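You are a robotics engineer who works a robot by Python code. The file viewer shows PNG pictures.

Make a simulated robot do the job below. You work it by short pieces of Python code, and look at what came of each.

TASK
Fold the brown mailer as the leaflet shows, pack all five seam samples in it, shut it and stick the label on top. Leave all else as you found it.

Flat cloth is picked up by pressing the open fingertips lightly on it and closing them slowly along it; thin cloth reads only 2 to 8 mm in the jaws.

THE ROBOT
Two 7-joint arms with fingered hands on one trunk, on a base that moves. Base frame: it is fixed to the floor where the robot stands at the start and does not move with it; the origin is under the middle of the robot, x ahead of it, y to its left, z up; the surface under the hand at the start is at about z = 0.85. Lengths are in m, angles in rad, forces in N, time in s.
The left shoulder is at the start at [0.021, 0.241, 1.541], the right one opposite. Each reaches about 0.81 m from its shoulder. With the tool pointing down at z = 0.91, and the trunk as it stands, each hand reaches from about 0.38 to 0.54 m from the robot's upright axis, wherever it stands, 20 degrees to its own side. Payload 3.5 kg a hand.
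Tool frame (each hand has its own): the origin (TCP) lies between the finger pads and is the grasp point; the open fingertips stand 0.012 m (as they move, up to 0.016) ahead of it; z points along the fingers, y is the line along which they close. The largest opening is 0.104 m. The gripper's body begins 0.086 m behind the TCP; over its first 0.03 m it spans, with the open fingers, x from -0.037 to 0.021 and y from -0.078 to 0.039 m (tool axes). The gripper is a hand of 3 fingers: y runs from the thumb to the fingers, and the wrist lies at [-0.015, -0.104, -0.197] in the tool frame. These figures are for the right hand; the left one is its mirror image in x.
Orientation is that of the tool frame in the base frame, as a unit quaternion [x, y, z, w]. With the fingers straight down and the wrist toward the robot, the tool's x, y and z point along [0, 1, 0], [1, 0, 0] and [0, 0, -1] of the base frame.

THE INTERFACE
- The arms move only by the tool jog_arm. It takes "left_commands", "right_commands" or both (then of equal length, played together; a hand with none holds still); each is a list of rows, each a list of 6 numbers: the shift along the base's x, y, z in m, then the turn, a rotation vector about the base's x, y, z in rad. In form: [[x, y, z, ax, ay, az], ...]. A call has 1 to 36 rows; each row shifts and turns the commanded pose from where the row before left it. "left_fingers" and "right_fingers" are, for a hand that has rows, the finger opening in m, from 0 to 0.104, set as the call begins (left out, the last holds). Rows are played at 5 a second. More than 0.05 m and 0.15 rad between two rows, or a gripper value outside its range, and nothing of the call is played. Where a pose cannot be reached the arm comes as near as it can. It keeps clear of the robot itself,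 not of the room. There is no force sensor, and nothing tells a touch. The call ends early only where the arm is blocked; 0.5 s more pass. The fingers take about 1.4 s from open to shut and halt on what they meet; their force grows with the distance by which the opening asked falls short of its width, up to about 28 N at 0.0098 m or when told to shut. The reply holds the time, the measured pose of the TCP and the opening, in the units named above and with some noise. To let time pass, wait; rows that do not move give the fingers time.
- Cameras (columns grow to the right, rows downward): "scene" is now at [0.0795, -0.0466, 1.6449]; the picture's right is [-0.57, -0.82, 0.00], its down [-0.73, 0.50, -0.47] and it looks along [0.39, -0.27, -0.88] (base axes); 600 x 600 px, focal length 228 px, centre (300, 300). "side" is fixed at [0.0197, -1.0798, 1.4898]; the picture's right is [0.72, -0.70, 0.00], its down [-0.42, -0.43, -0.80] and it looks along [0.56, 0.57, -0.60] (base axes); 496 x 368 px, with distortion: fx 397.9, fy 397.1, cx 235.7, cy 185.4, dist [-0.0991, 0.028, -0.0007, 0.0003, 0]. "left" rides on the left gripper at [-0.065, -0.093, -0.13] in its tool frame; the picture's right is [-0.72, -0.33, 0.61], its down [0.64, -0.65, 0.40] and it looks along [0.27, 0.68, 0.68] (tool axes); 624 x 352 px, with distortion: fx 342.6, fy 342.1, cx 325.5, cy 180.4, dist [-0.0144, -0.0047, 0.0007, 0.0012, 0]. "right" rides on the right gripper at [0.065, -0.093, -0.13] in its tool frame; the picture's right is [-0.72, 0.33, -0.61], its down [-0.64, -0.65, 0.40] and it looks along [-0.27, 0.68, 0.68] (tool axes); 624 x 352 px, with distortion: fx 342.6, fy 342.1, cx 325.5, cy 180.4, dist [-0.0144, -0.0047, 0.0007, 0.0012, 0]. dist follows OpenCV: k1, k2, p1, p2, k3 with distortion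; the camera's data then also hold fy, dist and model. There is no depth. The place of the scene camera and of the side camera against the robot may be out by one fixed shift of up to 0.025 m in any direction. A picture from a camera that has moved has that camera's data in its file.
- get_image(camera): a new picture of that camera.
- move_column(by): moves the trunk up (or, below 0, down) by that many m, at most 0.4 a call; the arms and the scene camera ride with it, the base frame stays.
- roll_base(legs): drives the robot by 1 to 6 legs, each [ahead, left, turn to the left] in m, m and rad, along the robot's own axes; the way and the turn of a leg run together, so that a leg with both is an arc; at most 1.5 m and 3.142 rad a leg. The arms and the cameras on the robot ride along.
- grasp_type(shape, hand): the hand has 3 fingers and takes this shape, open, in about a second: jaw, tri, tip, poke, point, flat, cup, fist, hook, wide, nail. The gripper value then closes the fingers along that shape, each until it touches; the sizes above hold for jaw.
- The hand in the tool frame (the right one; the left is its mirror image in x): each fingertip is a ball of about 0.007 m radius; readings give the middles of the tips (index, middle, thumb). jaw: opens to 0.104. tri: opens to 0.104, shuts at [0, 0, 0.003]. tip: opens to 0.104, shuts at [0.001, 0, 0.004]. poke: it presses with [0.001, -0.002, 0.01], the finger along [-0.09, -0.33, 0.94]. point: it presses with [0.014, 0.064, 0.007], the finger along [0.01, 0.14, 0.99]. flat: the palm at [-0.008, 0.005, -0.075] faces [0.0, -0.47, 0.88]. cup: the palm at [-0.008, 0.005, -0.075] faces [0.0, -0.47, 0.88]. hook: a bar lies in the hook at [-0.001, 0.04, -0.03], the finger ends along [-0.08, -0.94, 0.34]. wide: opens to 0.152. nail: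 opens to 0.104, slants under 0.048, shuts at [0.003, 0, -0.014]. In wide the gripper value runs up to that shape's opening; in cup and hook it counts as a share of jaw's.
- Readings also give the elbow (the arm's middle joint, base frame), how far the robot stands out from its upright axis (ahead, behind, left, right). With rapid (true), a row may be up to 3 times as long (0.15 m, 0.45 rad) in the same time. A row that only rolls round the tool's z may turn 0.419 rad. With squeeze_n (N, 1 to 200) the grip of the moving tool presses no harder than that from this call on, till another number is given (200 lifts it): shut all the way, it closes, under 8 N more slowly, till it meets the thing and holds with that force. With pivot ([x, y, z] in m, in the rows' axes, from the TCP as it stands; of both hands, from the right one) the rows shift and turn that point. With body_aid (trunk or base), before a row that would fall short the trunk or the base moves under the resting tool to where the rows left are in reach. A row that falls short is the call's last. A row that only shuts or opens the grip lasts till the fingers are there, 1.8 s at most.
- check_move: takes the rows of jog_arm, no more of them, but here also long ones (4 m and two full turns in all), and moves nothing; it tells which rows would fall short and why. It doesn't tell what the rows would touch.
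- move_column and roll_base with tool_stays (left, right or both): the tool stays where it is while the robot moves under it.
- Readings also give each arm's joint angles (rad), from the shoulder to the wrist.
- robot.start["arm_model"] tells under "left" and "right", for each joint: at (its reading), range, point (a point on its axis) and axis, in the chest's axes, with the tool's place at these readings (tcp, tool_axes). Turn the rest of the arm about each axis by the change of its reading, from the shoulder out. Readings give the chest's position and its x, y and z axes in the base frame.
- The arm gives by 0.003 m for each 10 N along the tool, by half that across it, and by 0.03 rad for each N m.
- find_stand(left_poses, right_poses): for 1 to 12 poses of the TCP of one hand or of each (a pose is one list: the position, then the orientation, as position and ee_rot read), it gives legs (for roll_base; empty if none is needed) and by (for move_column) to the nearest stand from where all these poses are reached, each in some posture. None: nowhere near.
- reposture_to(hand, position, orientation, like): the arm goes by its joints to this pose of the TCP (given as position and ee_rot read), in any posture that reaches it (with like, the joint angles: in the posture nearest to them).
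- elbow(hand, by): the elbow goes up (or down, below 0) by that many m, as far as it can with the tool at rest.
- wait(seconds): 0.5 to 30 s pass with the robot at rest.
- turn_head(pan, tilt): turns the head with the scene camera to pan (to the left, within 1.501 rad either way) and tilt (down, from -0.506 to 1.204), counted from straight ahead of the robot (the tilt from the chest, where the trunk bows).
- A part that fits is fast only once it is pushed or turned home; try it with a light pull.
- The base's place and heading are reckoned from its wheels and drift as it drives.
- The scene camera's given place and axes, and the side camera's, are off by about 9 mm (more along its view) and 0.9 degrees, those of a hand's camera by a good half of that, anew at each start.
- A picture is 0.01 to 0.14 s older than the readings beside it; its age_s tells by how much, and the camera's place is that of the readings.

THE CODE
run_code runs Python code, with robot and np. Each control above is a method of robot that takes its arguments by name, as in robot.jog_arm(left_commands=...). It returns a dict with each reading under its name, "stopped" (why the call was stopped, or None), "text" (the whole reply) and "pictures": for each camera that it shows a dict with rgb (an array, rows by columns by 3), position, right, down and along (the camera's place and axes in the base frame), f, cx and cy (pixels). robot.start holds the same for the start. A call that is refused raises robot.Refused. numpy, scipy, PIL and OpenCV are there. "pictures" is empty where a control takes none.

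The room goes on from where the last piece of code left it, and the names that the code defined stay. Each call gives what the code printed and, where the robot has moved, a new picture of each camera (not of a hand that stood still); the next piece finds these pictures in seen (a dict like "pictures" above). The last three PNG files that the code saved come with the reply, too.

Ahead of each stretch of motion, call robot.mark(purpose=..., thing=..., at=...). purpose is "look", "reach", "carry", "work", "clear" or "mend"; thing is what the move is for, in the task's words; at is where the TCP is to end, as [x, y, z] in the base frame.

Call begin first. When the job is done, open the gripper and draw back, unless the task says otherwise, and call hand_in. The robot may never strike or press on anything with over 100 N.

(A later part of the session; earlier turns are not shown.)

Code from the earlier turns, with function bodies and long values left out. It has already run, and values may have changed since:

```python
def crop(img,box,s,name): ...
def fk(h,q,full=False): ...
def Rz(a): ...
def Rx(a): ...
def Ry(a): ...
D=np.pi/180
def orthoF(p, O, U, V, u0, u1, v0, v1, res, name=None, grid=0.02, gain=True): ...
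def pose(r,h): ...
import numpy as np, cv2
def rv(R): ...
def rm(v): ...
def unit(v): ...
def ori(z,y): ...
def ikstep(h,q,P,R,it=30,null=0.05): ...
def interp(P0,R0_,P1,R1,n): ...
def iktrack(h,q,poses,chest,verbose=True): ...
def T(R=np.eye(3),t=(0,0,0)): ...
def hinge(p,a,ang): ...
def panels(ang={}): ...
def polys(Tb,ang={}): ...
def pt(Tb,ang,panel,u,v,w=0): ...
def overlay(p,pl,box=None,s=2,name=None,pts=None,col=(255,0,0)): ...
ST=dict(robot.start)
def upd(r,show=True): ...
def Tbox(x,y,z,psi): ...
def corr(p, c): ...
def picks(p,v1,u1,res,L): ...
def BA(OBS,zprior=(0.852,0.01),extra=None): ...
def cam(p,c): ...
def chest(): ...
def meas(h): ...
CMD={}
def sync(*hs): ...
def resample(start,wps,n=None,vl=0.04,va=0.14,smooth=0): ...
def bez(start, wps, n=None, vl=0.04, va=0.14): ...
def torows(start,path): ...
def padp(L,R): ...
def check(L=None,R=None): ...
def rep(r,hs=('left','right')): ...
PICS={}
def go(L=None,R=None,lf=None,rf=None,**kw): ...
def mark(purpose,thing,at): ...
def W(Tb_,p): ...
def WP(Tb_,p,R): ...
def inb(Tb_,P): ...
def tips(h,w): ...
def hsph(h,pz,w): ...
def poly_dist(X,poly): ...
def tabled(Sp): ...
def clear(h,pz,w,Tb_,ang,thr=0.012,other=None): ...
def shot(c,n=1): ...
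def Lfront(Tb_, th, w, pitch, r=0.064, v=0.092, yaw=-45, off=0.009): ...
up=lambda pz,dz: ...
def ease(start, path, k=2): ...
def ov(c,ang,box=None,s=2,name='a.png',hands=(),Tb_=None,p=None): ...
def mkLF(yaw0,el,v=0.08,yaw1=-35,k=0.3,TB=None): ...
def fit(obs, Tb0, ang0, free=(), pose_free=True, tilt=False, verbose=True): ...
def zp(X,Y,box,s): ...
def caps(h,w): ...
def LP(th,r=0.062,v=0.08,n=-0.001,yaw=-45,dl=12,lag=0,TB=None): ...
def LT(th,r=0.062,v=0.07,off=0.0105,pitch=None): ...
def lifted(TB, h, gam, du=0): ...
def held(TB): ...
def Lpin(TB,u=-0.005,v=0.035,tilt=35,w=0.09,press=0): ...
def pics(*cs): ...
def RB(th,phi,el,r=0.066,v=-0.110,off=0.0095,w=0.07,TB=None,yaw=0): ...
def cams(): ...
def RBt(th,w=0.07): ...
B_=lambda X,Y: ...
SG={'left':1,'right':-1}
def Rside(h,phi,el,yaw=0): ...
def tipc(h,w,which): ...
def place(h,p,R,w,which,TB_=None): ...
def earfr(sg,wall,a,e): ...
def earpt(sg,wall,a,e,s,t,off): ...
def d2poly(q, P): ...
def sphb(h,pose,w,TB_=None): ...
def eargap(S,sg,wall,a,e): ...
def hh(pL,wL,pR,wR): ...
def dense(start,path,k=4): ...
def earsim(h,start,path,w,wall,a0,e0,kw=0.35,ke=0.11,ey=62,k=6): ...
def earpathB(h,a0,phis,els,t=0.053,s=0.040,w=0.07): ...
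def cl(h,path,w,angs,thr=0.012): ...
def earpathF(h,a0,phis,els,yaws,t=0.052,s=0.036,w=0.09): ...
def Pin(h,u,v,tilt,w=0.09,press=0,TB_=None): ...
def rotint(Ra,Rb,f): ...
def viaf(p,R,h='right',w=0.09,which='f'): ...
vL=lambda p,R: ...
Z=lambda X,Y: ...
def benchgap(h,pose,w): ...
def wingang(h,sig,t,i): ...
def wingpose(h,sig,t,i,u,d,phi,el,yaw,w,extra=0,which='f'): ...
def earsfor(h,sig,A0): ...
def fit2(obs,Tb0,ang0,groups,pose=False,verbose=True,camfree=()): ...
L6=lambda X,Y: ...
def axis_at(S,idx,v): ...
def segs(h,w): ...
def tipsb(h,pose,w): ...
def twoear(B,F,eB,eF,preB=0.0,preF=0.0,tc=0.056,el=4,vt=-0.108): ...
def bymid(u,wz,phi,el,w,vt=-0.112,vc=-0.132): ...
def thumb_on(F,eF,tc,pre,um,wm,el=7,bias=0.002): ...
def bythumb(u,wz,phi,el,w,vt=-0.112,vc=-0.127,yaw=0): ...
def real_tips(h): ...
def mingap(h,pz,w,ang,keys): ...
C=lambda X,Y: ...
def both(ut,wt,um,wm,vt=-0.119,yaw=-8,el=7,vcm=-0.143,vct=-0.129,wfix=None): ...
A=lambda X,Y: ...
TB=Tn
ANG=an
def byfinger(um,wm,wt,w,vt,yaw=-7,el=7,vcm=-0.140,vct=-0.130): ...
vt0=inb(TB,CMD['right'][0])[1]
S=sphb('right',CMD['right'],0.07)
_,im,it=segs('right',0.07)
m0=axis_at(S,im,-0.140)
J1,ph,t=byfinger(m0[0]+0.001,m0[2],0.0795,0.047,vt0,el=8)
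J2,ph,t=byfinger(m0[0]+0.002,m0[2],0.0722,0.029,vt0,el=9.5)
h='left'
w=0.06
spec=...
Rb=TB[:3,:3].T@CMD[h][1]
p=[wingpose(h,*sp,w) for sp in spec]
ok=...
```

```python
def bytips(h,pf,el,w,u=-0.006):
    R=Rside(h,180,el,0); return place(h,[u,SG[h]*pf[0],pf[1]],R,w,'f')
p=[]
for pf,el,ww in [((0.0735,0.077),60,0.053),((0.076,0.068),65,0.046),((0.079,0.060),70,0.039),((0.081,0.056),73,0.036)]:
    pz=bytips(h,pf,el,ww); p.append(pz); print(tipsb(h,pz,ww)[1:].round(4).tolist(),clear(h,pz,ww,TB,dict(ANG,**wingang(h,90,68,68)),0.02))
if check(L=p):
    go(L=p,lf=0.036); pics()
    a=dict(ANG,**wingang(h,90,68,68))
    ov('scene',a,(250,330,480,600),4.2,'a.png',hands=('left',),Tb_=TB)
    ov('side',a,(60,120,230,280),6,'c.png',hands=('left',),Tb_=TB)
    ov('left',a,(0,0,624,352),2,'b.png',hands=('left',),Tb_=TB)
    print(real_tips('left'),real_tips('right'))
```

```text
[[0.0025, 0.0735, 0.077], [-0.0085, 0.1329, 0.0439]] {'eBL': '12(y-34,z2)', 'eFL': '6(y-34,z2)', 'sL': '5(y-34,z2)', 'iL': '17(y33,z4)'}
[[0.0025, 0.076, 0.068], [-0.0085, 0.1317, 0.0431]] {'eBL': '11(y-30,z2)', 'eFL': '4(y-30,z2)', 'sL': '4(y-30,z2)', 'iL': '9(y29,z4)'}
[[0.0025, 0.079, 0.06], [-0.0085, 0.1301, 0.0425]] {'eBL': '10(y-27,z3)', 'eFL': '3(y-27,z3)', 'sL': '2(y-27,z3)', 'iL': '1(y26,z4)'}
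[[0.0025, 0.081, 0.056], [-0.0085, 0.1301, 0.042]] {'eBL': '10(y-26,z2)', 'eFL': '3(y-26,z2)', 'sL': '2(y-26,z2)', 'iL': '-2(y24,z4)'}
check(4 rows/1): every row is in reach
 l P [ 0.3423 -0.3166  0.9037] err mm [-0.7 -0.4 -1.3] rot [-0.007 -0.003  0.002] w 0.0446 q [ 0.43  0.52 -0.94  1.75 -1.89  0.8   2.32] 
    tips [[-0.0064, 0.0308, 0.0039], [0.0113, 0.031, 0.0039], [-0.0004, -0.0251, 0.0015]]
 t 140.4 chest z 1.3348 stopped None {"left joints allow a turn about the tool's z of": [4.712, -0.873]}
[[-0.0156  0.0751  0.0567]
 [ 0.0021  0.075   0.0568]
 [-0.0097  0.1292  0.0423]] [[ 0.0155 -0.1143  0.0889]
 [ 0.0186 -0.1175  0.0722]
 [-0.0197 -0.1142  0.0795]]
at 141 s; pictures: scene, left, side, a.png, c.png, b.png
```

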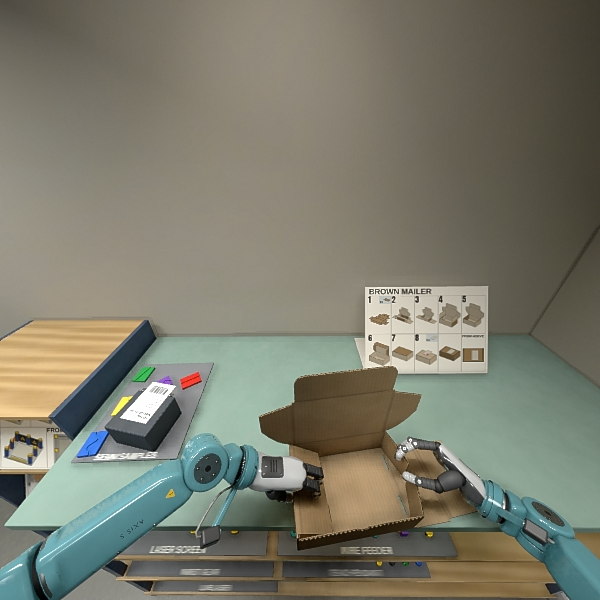

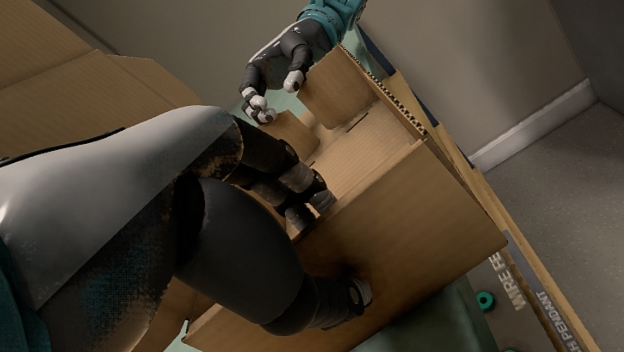

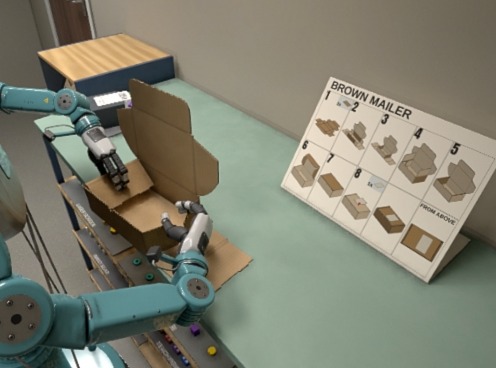

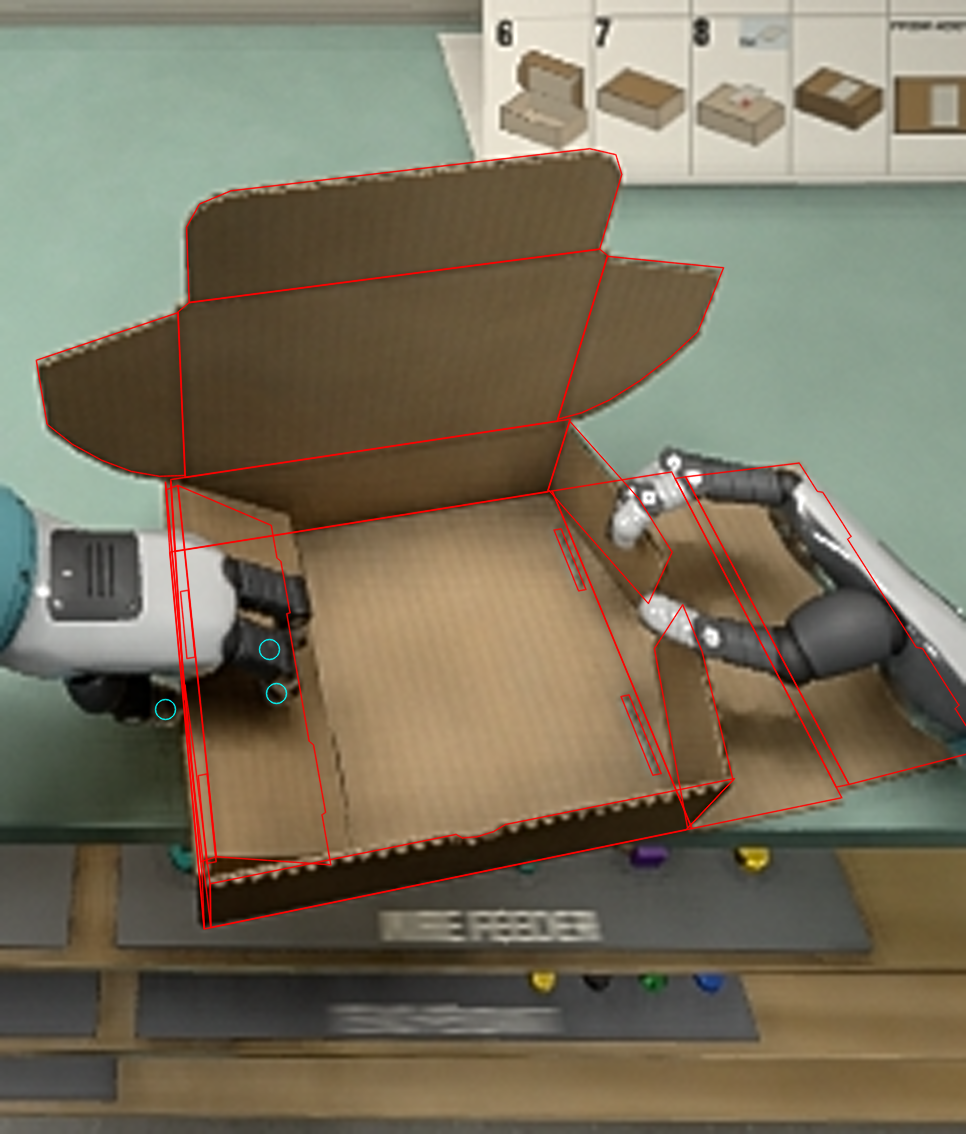

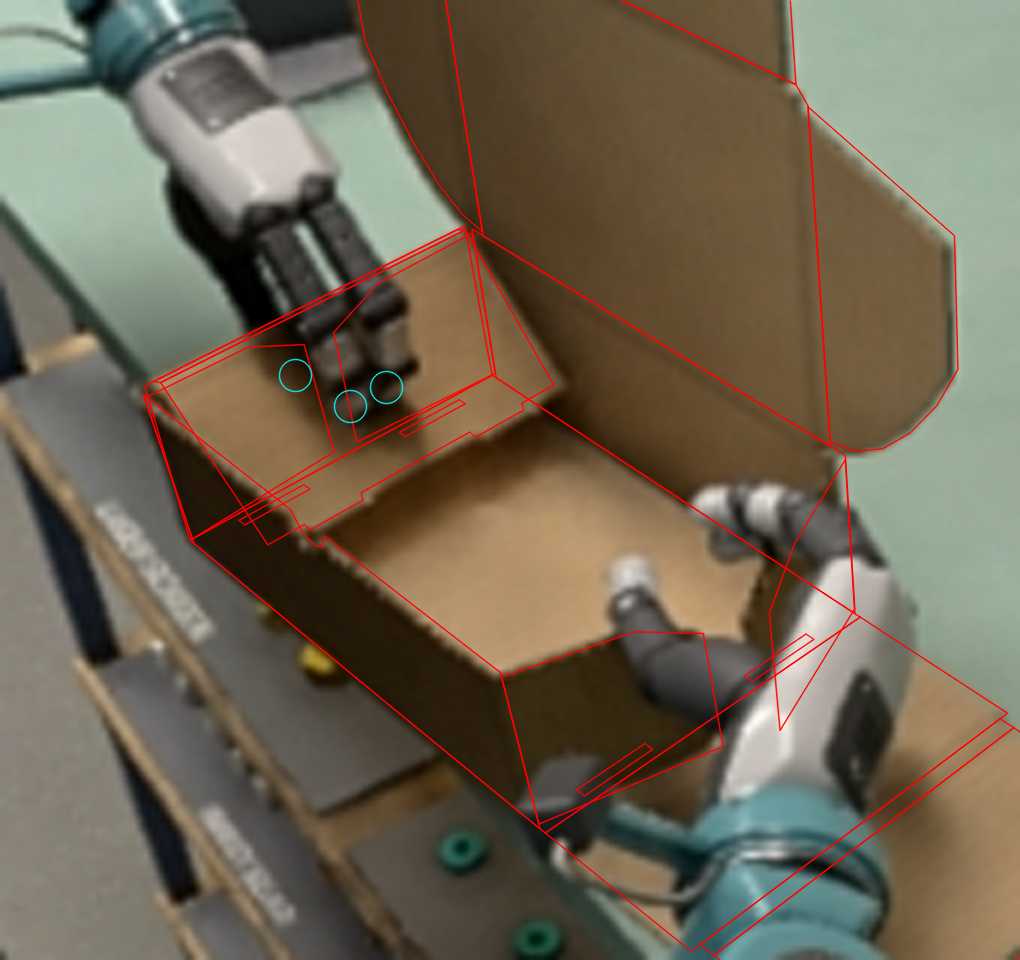

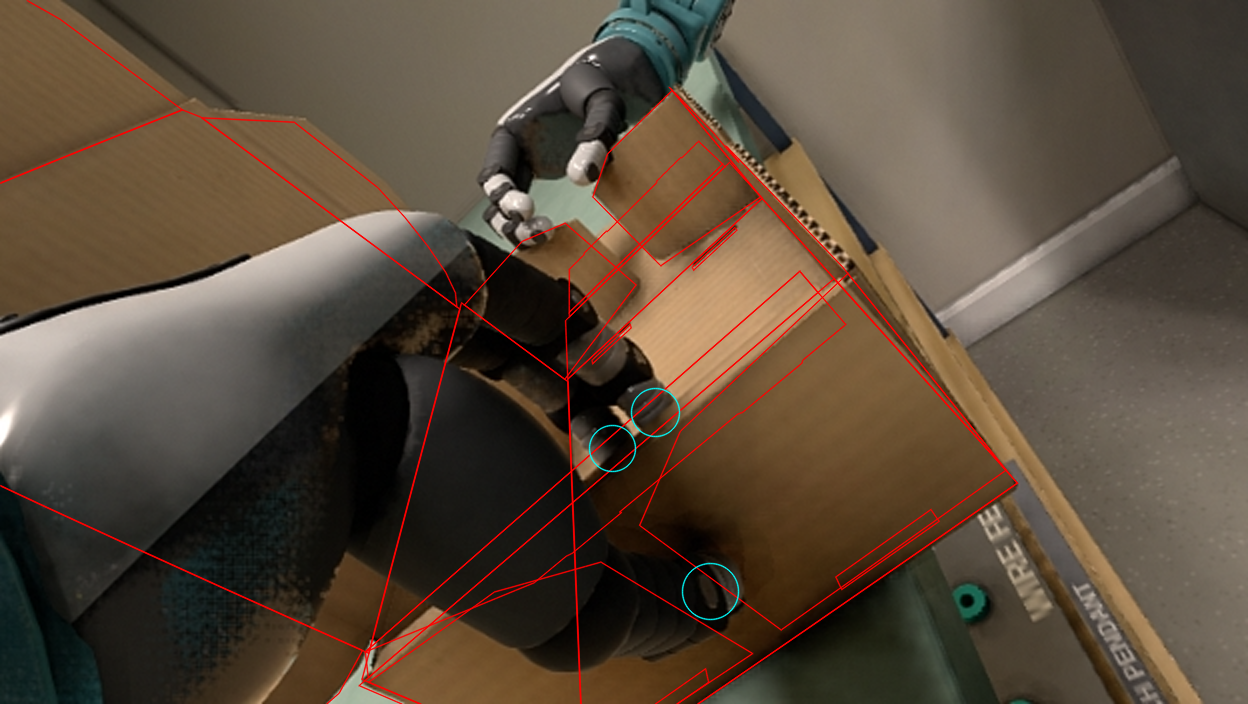

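```python
p=[]
for (v,wz),el in [((0.1065,0.0485),77),((0.109,0.0445),81),((0.1115,0.041),84),((0.1135,0.039),87),((0.1145,0.038),88)]:
    pz=WP(TB,np.array([-0.0085,v,wz]),Rside(h,180,el,0)); p.append(pz)
print(inb(TB,CMD[h][0]),clear(h,p[-1],0.01,TB,dict(ANG,**wingang(h,90,90,90)),0.02))
p+=[p[-1]]*2
if check(L=p):
    r=go(L=p,lf=0.0,squeeze_n=14); print(r['text'][-600:]); pics()
    a=dict(ANG,**wingang(h,90,90,90))
    ov('scene',a,(250,330,480,600),4.2,'a.png',hands=('left',),Tb_=TB)
    crop(PICS['side']['rgb'],(70,140,170,240),10,'c.png')
    crop(PICS['right']['rgb'],(0,150,320,352),4,'b.png')
    print(real_tips('left'),real_tips('right'))
```

```text
[-0.0085      0.10607711  0.05251593] {'eBL': '9(y-13,z3)', 'eFL': '0(y-13,z3)', 'sL': '0(y-13,z3)', 'tL': '16(y-29,z-34)', 'iL': '3(y11,z4)'}
check(7 rows/1): every row is in reach
 l P [ 0.3405 -0.3081  0.8894] err mm [-2.  -0.3 -1.1] rot [0.001 0.005 0.003] w 0.0268 q [ 0.52  0.45 -1.02  1.75 -2.17  1.02  2.6 ] 
    tips [[-0.0051, 0.0188, 0.0031], [0.0104, 0.0202, 0.003], [0.0002, -0.0141, 0.0007]]
 t 142.6 chest z 1.3348 stopped None {"left joints allow a turn about the tool's z of": [5.061, -0.524]}
Traceback (most recent call last):
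  File "code108", line 8, in <module>
    r=go(L=p,lf=0.0,squeeze_n=14); print(r['text'][-600:]); pics()
                                         ~^^^^^^^^
TypeError: 'bool' object is not subscriptable
at 143 s; pictures: scene, left, side
```

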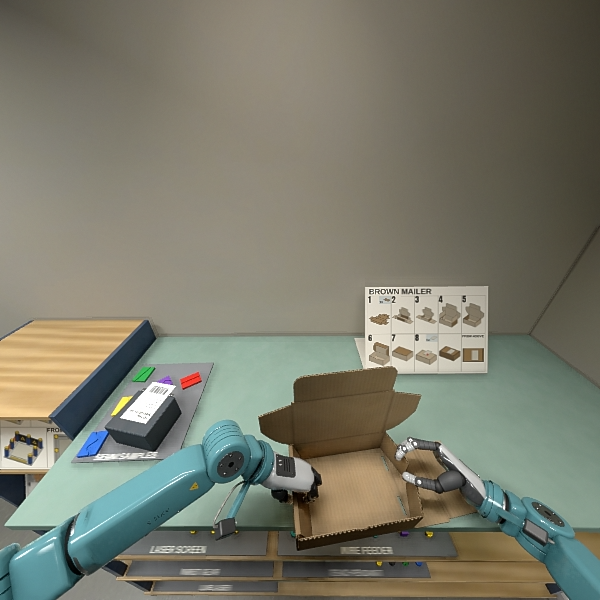

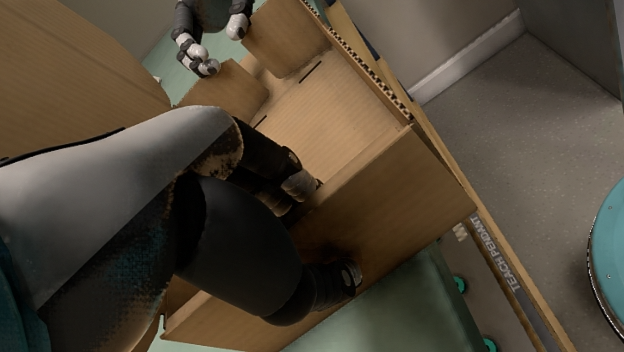

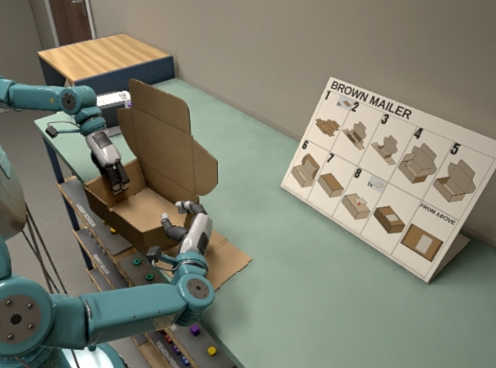

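```python
pics(); print(ST.get('text','')[-500:] if 'text' in ST else [k for k in ST])
a=dict(ANG,**wingang(h,90,82,82))
ov('scene',a,(270,420,400,570),7,'a.png',hands=('left',),Tb_=TB)
crop(PICS['side']['rgb'],(70,140,170,240),10,'c.png')
ov('right',a,(0,150,320,352),4,'b.png',Tb_=TB)
print(real_tips('left'),real_tips('right'))
r2=robot.check_move(left_commands=[[0,0,0,0,0,0]]); print([inb(TB,np.array(t)).round(4) for t in r2['left fingertips at the last pose, as now bent (base frame)']])
```

```text
[0.0037, -0.0154, 0.0017]]
right_joint angles: [-0.023, 0.511, -0.138, 1.215, 2.384, -1.077, -0.787]
right_elbow: [0.0154, -0.683, 1.0704]
left joints allow a turn about the tool's z of: [5.061, -0.524]
trunk travel left (down, up): [-0.43, 0.324]
robot x, y, heading: [-0.0068, -0.2992, -0.073]
stands out: [0.444, 0.24, 0.422, 0.472]
chest position: [0.0107, -0.2999, 1.3348]
chest axes: [[0.9964, -0.07, -0.047], [0.0701, 0.9975, 0.0001], [0.0469, -0.0034, 0.9989]]
head pan, tilt: [-0.002, 0.552]
[[-1.560e-02  9.540e-02  3.450e-02]
 [-1.000e-04  9.400e-02  3.450e-02]
 [-1.040e-02  1.284e-01  3.570e-02]] [[ 0.0151 -0.1143  0.0887]
 [ 0.0182 -0.1174  0.072 ]
 [-0.0201 -0.1142  0.0793]]
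[array([-0.0142,  0.0946,  0.0345]), array([0.0018, 0.0936, 0.0345]), array([-0.0092,  0.1283,  0.0345])]
at 143 s; pictures: scene, side, a.png, c.png, b.png
```

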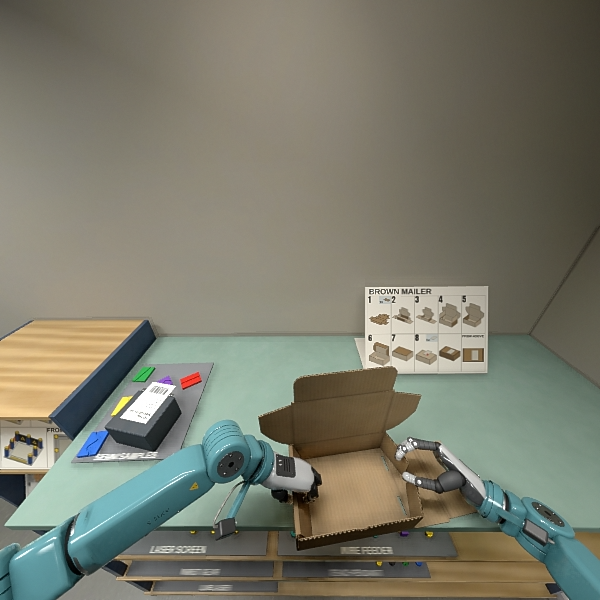

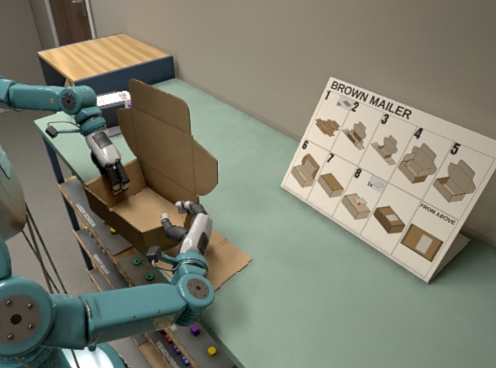

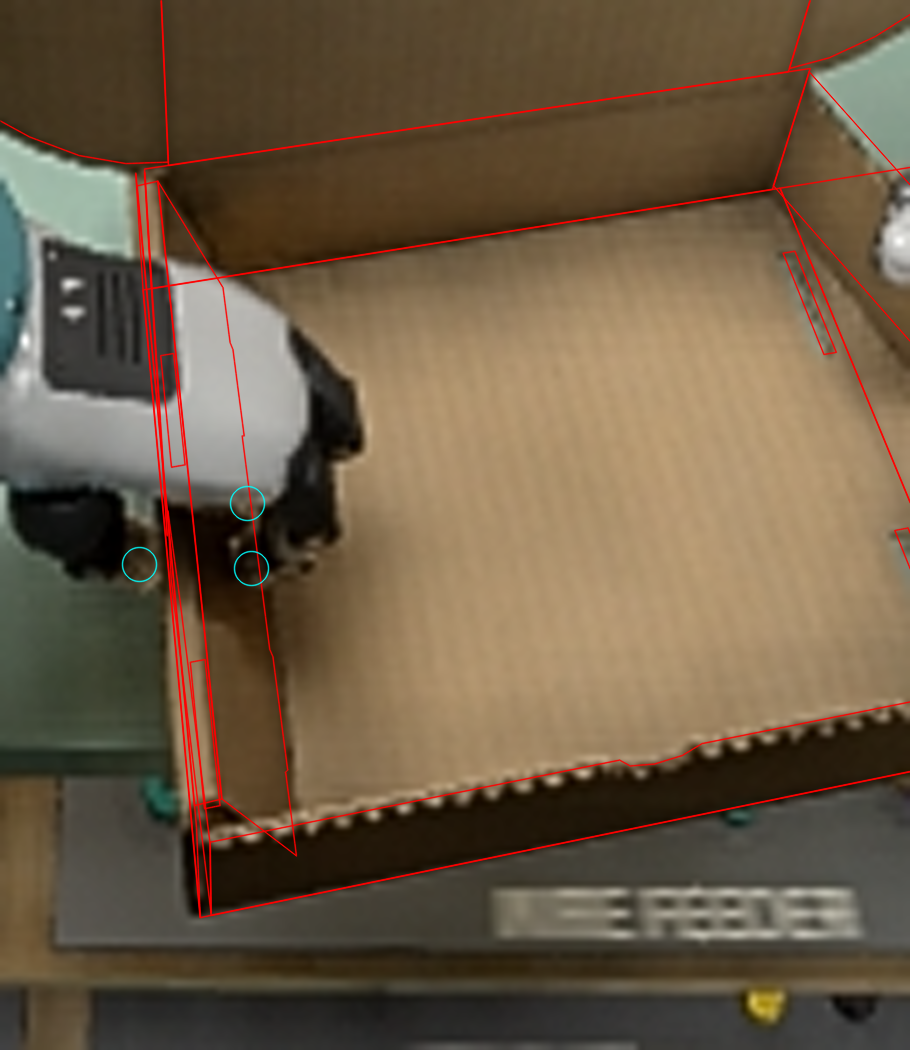

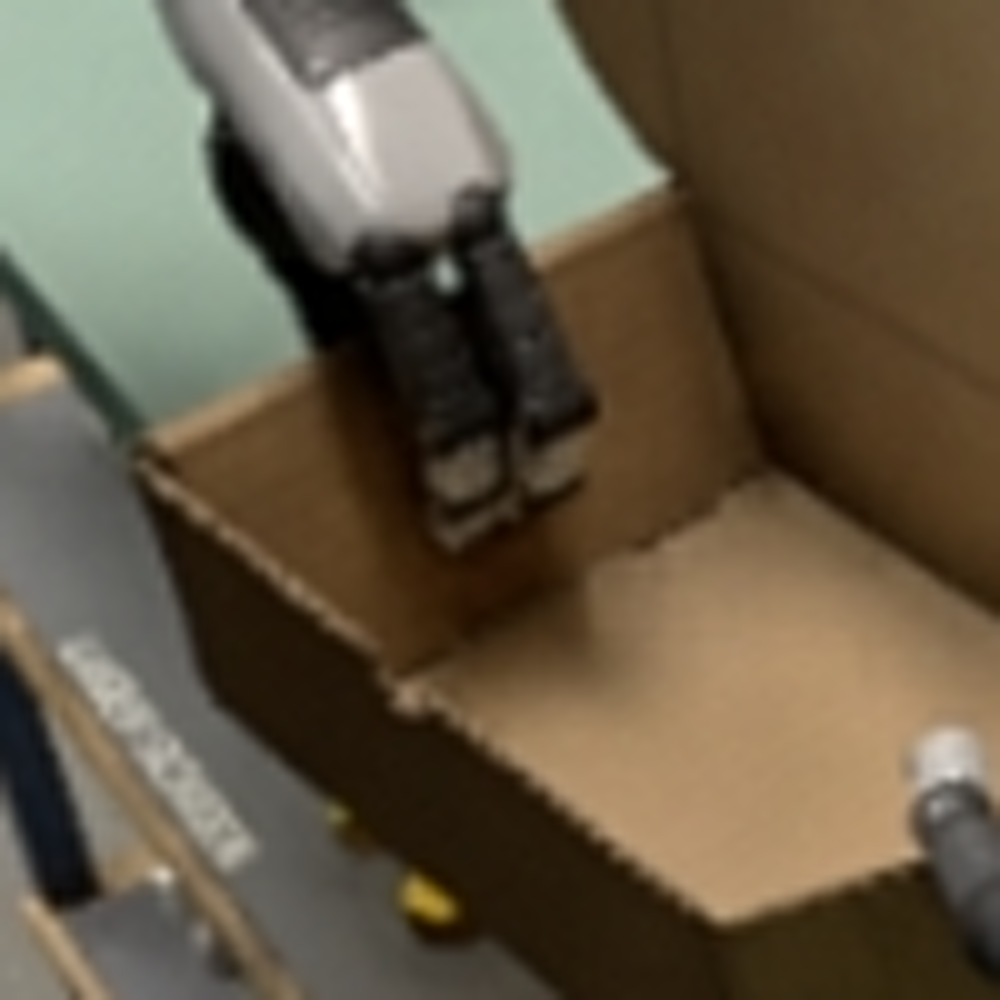

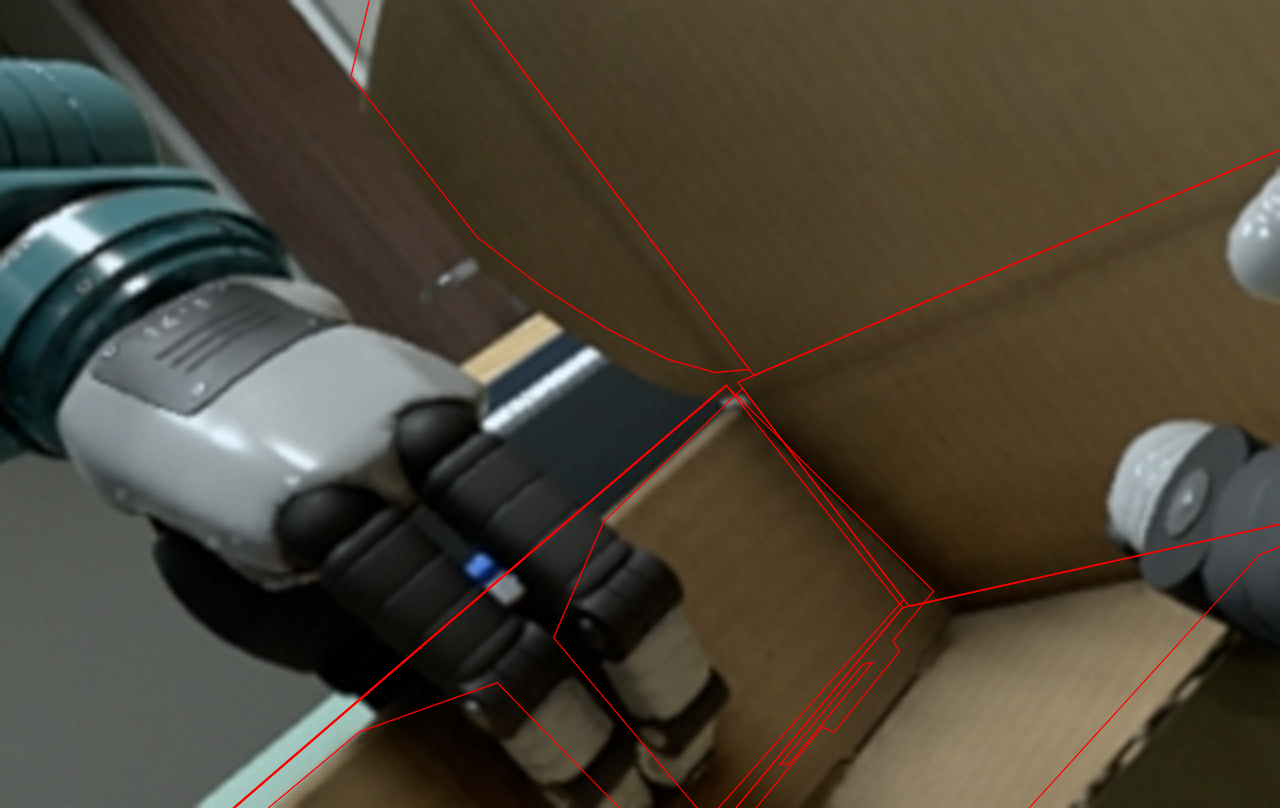

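```python
pics('scene','left','right','side')
import inspect
print(ST['text'][:1500])
from PIL import Image
Image.fromarray(PICS['left']['rgb']).resize((1248,704),Image.LANCZOS).save('l.png')
Image.fromarray(PICS['right']['rgb']).resize((1248,704),Image.LANCZOS).save('r.png')
crop(PICS['scene']['rgb'],(250,330,480,600),4.2,'s.png')
```

```text
clock: 142.6
left_position: [0.3405, -0.3081, 0.8894]
left_ee_rot: [0.999, 0.031, -0.002, 0.017]
left_width: 0.0268
left_shape: jaw
left_fingertips: [[-0.0051, 0.0188, 0.0031], [0.0104, 0.0202, 0.003], [0.0002, -0.0141, 0.0007]]
left_joint angles: [0.525, 0.452, -1.019, 1.751, -2.169, 1.023, 2.601]
left_elbow: [0.2013, 0.0369, 1.0906]
right_position: [0.3601, -0.5394, 0.9319]
right_ee_rot: [0.494, 0.582, 0.517, -0.388]
right_width: 0.0249
right_shape: wide
right_fingertips: [[0.0056, 0.0209, 0.0042], [-0.0116, 0.0205, 0.0042], [0.0037, -0.0154, 0.0017]]
right_joint angles: [-0.023, 0.511, -0.138, 1.215, 2.384, -1.077, -0.787]
right_elbow: [0.0154, -0.683, 1.0704]
left joints allow a turn about the tool's z of: [5.061, -0.524]
trunk travel left (down, up): [-0.43, 0.324]
robot x, y, heading: [-0.0068, -0.2992, -0.073]
stands out: [0.444, 0.24, 0.422, 0.472]
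chest position: [0.0107, -0.2999, 1.3348]
chest axes: [[0.9964, -0.07, -0.047], [0.0701, 0.9975, 0.0001], [0.0469, -0.0034, 0.9989]]
head pan, tilt: [-0.002, 0.552]
at 143 s; pictures: l.png, r.png, s.png
```

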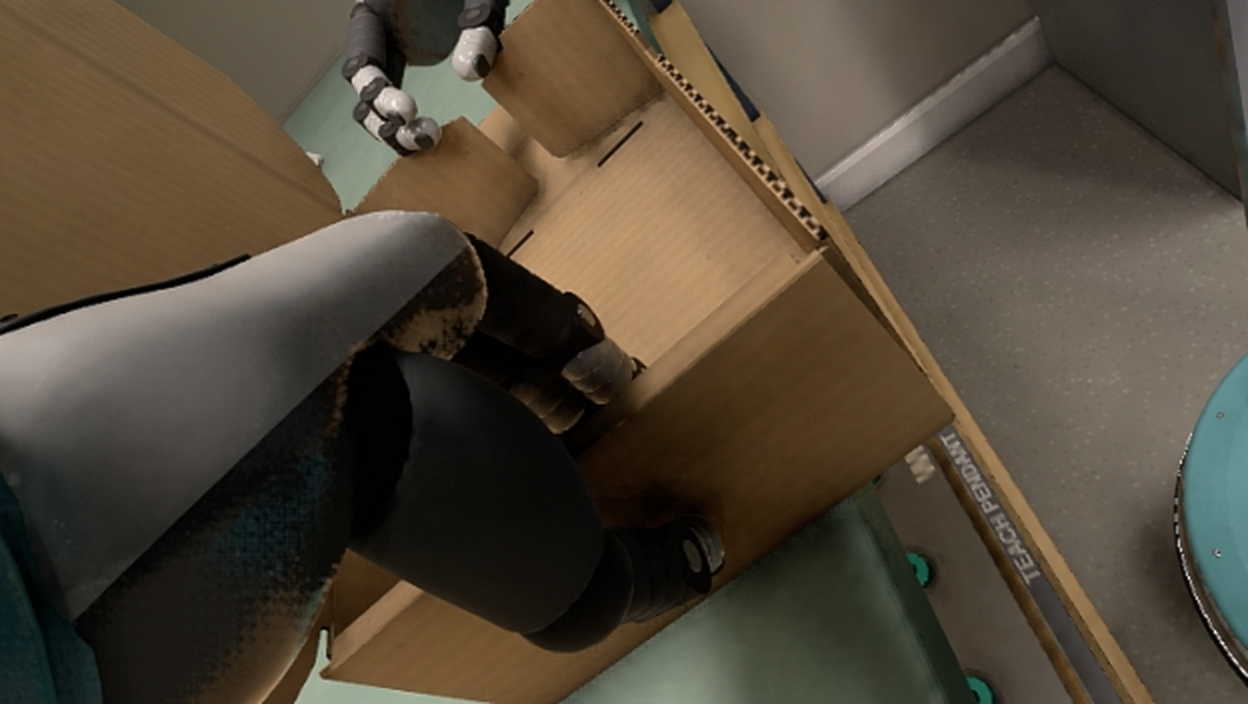

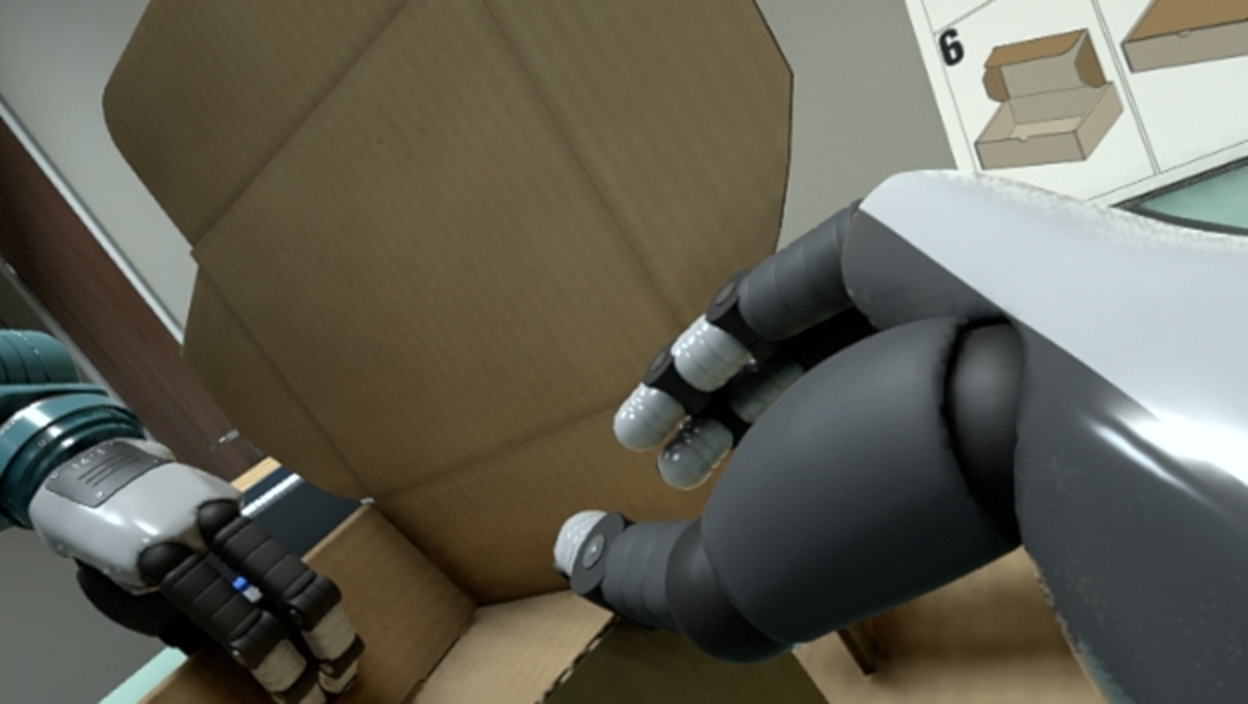

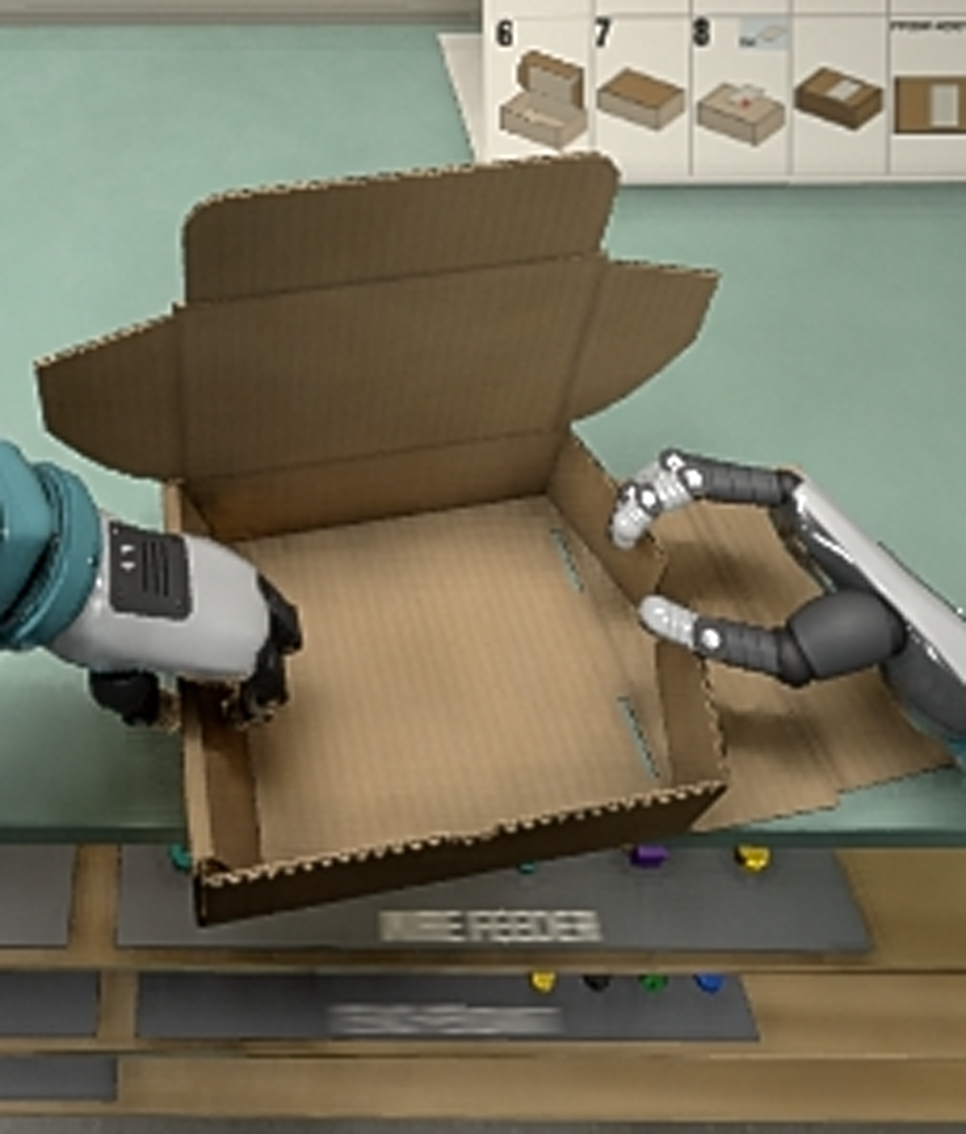

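```python
crop(PICS['right']['rgb'],(0,220,330,352),4,'r.png')
crop(PICS['side']['rgb'],(60,120,230,280),6,'sd.png')
crop(PICS['scene']['rgb'],(275,430,345,560),9,'s.png')
print(real_tips('left'))
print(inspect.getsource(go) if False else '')
```

```text
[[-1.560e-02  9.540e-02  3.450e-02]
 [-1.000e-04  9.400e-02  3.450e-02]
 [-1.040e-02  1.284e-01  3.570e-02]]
at 143 s; pictures: r.png, sd.png, s.png
```

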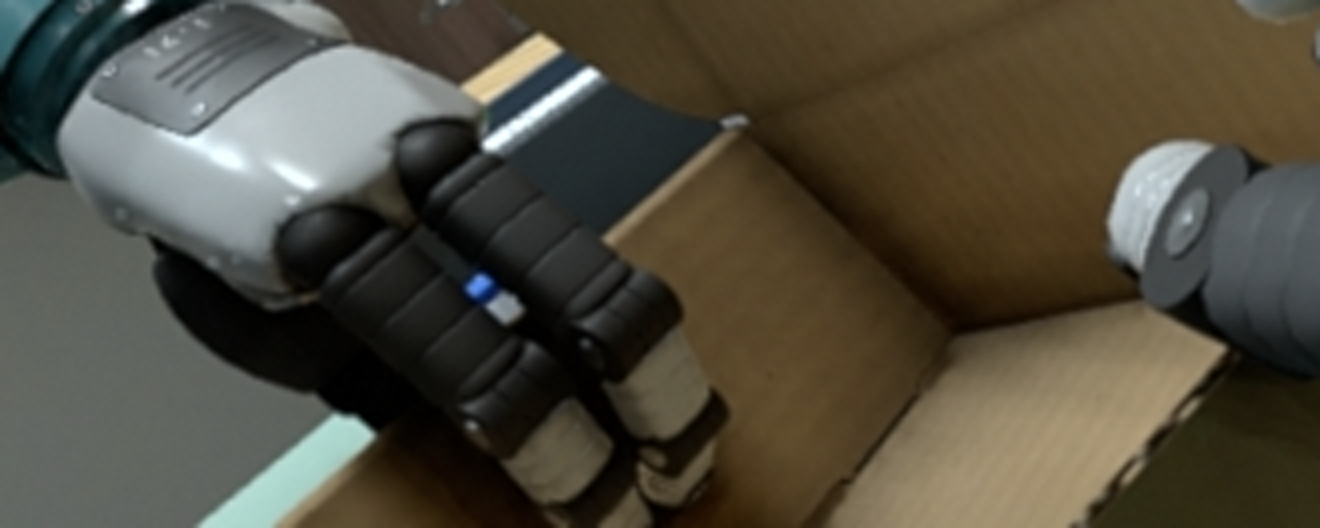

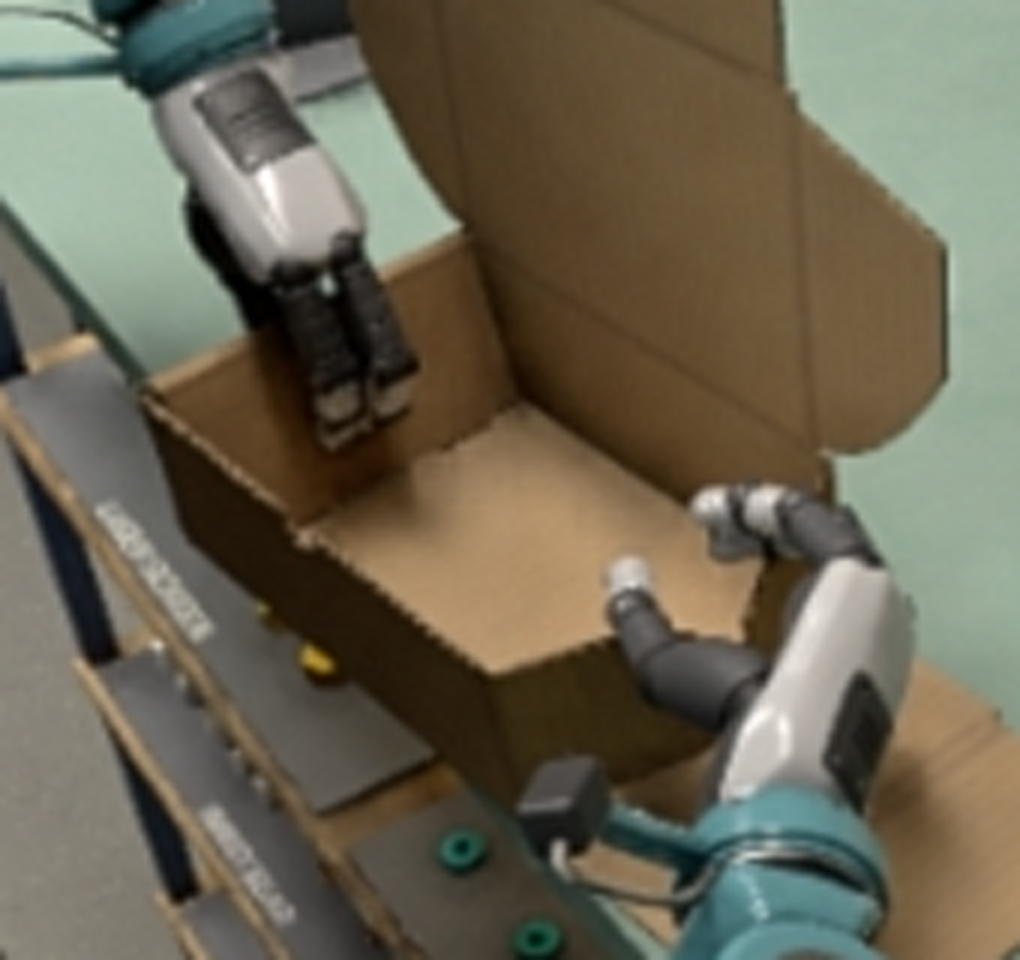

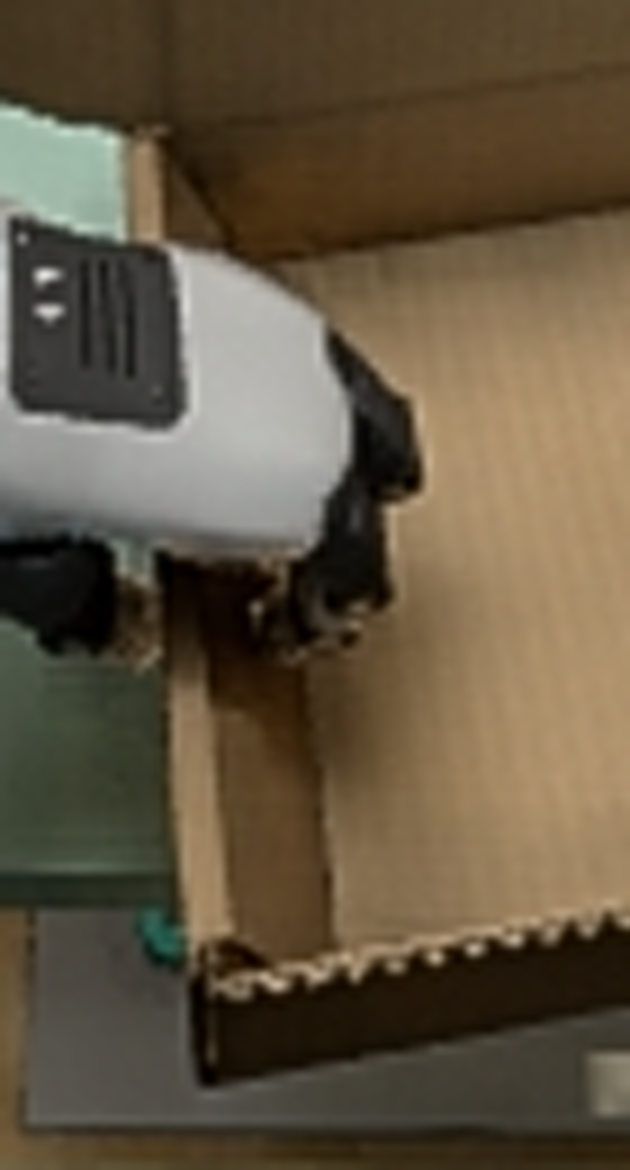

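```python
print(CMD['left'][0], inb(TB,CMD['left'][0]))
path=[WP(TB,np.array([-0.0085,v,w]),Rside('left',180,el)) for v,w,el in [(0.115,0.0385,85),(0.1155,0.039,82),(0.116,0.0395,79),(0.116,0.0395,76),(0.116,0.0395,76),(0.116,0.0395,76)]]
for p in path: print(np.round(tipsb('left',p,0.02),4).tolist())
print(check(L=path))
```

```text
[ 0.34253894 -0.30776335  0.8905    ] [-0.0085  0.1145  0.038 ]
[[-0.0145, 0.0977, 0.036], [0.0025, 0.0977, 0.036], [-0.0085, 0.1327, 0.0339]]
[[-0.0145, 0.0981, 0.0374], [0.0025, 0.0981, 0.0374], [-0.0085, 0.1329, 0.0335]]
[[-0.0145, 0.0985, 0.0388], [0.0025, 0.0985, 0.0388], [-0.0085, 0.1331, 0.0331]]
[[-0.0145, 0.0985, 0.0397], [0.0025, 0.0985, 0.0397], [-0.0085, 0.1327, 0.0322]]
[[-0.0145, 0.0985, 0.0397], [0.0025, 0.0985, 0.0397], [-0.0085, 0.1327, 0.0322]]
[[-0.0145, 0.0985, 0.0397], [0.0025, 0.0985, 0.0397], [-0.0085, 0.1327, 0.0322]]
check(6 rows/1): every row is in reach
True
at 143 s; pictures: scene, side
```

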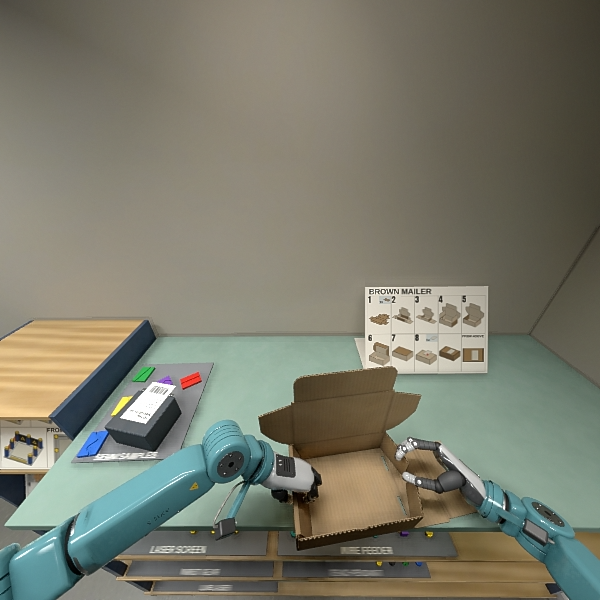

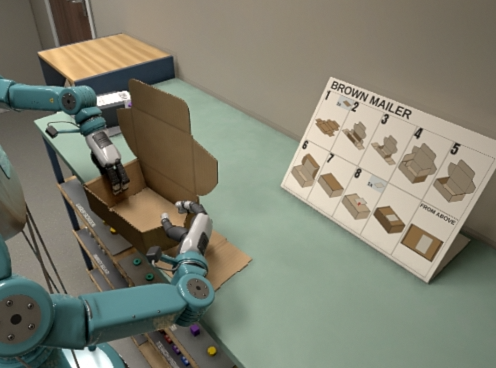

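```python
mark('work','left inner wall of the mailer',path[-1][0])
go(L=path,lf=0.0,squeeze_n=20)
print(ST['text'][:900])
print(real_tips('left'))
pics('scene','left','right','side')
crop(PICS['right']['rgb'],(0,220,330,352),4,'r.png')
crop(PICS['side']['rgb'],(60,120,230,280),6,'sd.png')
crop(PICS['scene']['rgb'],(275,430,345,560),9,'s.png')
```

```text
l P [ 0.3415 -0.3043  0.891 ] err mm [-1.  2. -1.] rot [ 0.008  0.001 -0.001] w 0.0205 q [ 0.44  0.52 -0.95  1.73 -1.94  0.83  2.35] 
    tips [[-0.0054, 0.0157, 0.0025], [0.0112, 0.0169, 0.0037], [-0.001, -0.0111, 0.0007]]
 t 144.1 chest z 1.3348 stopped None {"left joints allow a turn about the tool's z of": [4.712, -0.873]}
clock: 144.1
left_position: [0.3415, -0.3043, 0.891]
left_ee_rot: [0.993, 0.029, 0.003, 0.118]
left_width: 0.0205
left_shape: jaw
left_fingertips: [[-0.0054, 0.0157, 0.0025], [0.0112, 0.0169, 0.0037], [-0.001, -0.0111, 0.0007]]
left_joint angles: [0.436, 0.525, -0.953, 1.73, -1.941, 0.829, 2.347]
left_elbow: [0.1734, 0.0582, 1.0896]
right_position: [0.36, -0.539, 0.9319]
right_ee_rot: [0.494, 0.582, 0.517, -0.388]
right_width: 0.025
right_shape: wide
right_fingertips: [[0.0056, 0.0209, 0.0042], [-0.0116, 0.0205, 0.0042], [0.0031, -0.0171, 0.0013]]
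right_joint angles: [-0.023, 0.511, -0.136, 1.215, 2.384, -1.077, -0.789]
right_elbow: [0.0154, -0.683, 1.0704]
left joints allow a turn about the tool's z of: [4.712, -0.873]
trunk travel left (down, up): [-0.43, 0.324]
robot x, y, heading: [-0.0068, -0.2991, -0.073]
stands out: [0.444, 0.24, 0.447, 0.472]
chest position: [0.0107, -0.2992, 1.3
[[-0.0147  0.1022  0.0398]
 [ 0.0019  0.1007  0.0389]
 [-0.0103  0.1286  0.0352]]
at 145 s; pictures: scene, left, side, r.png, sd.png, s.png
```

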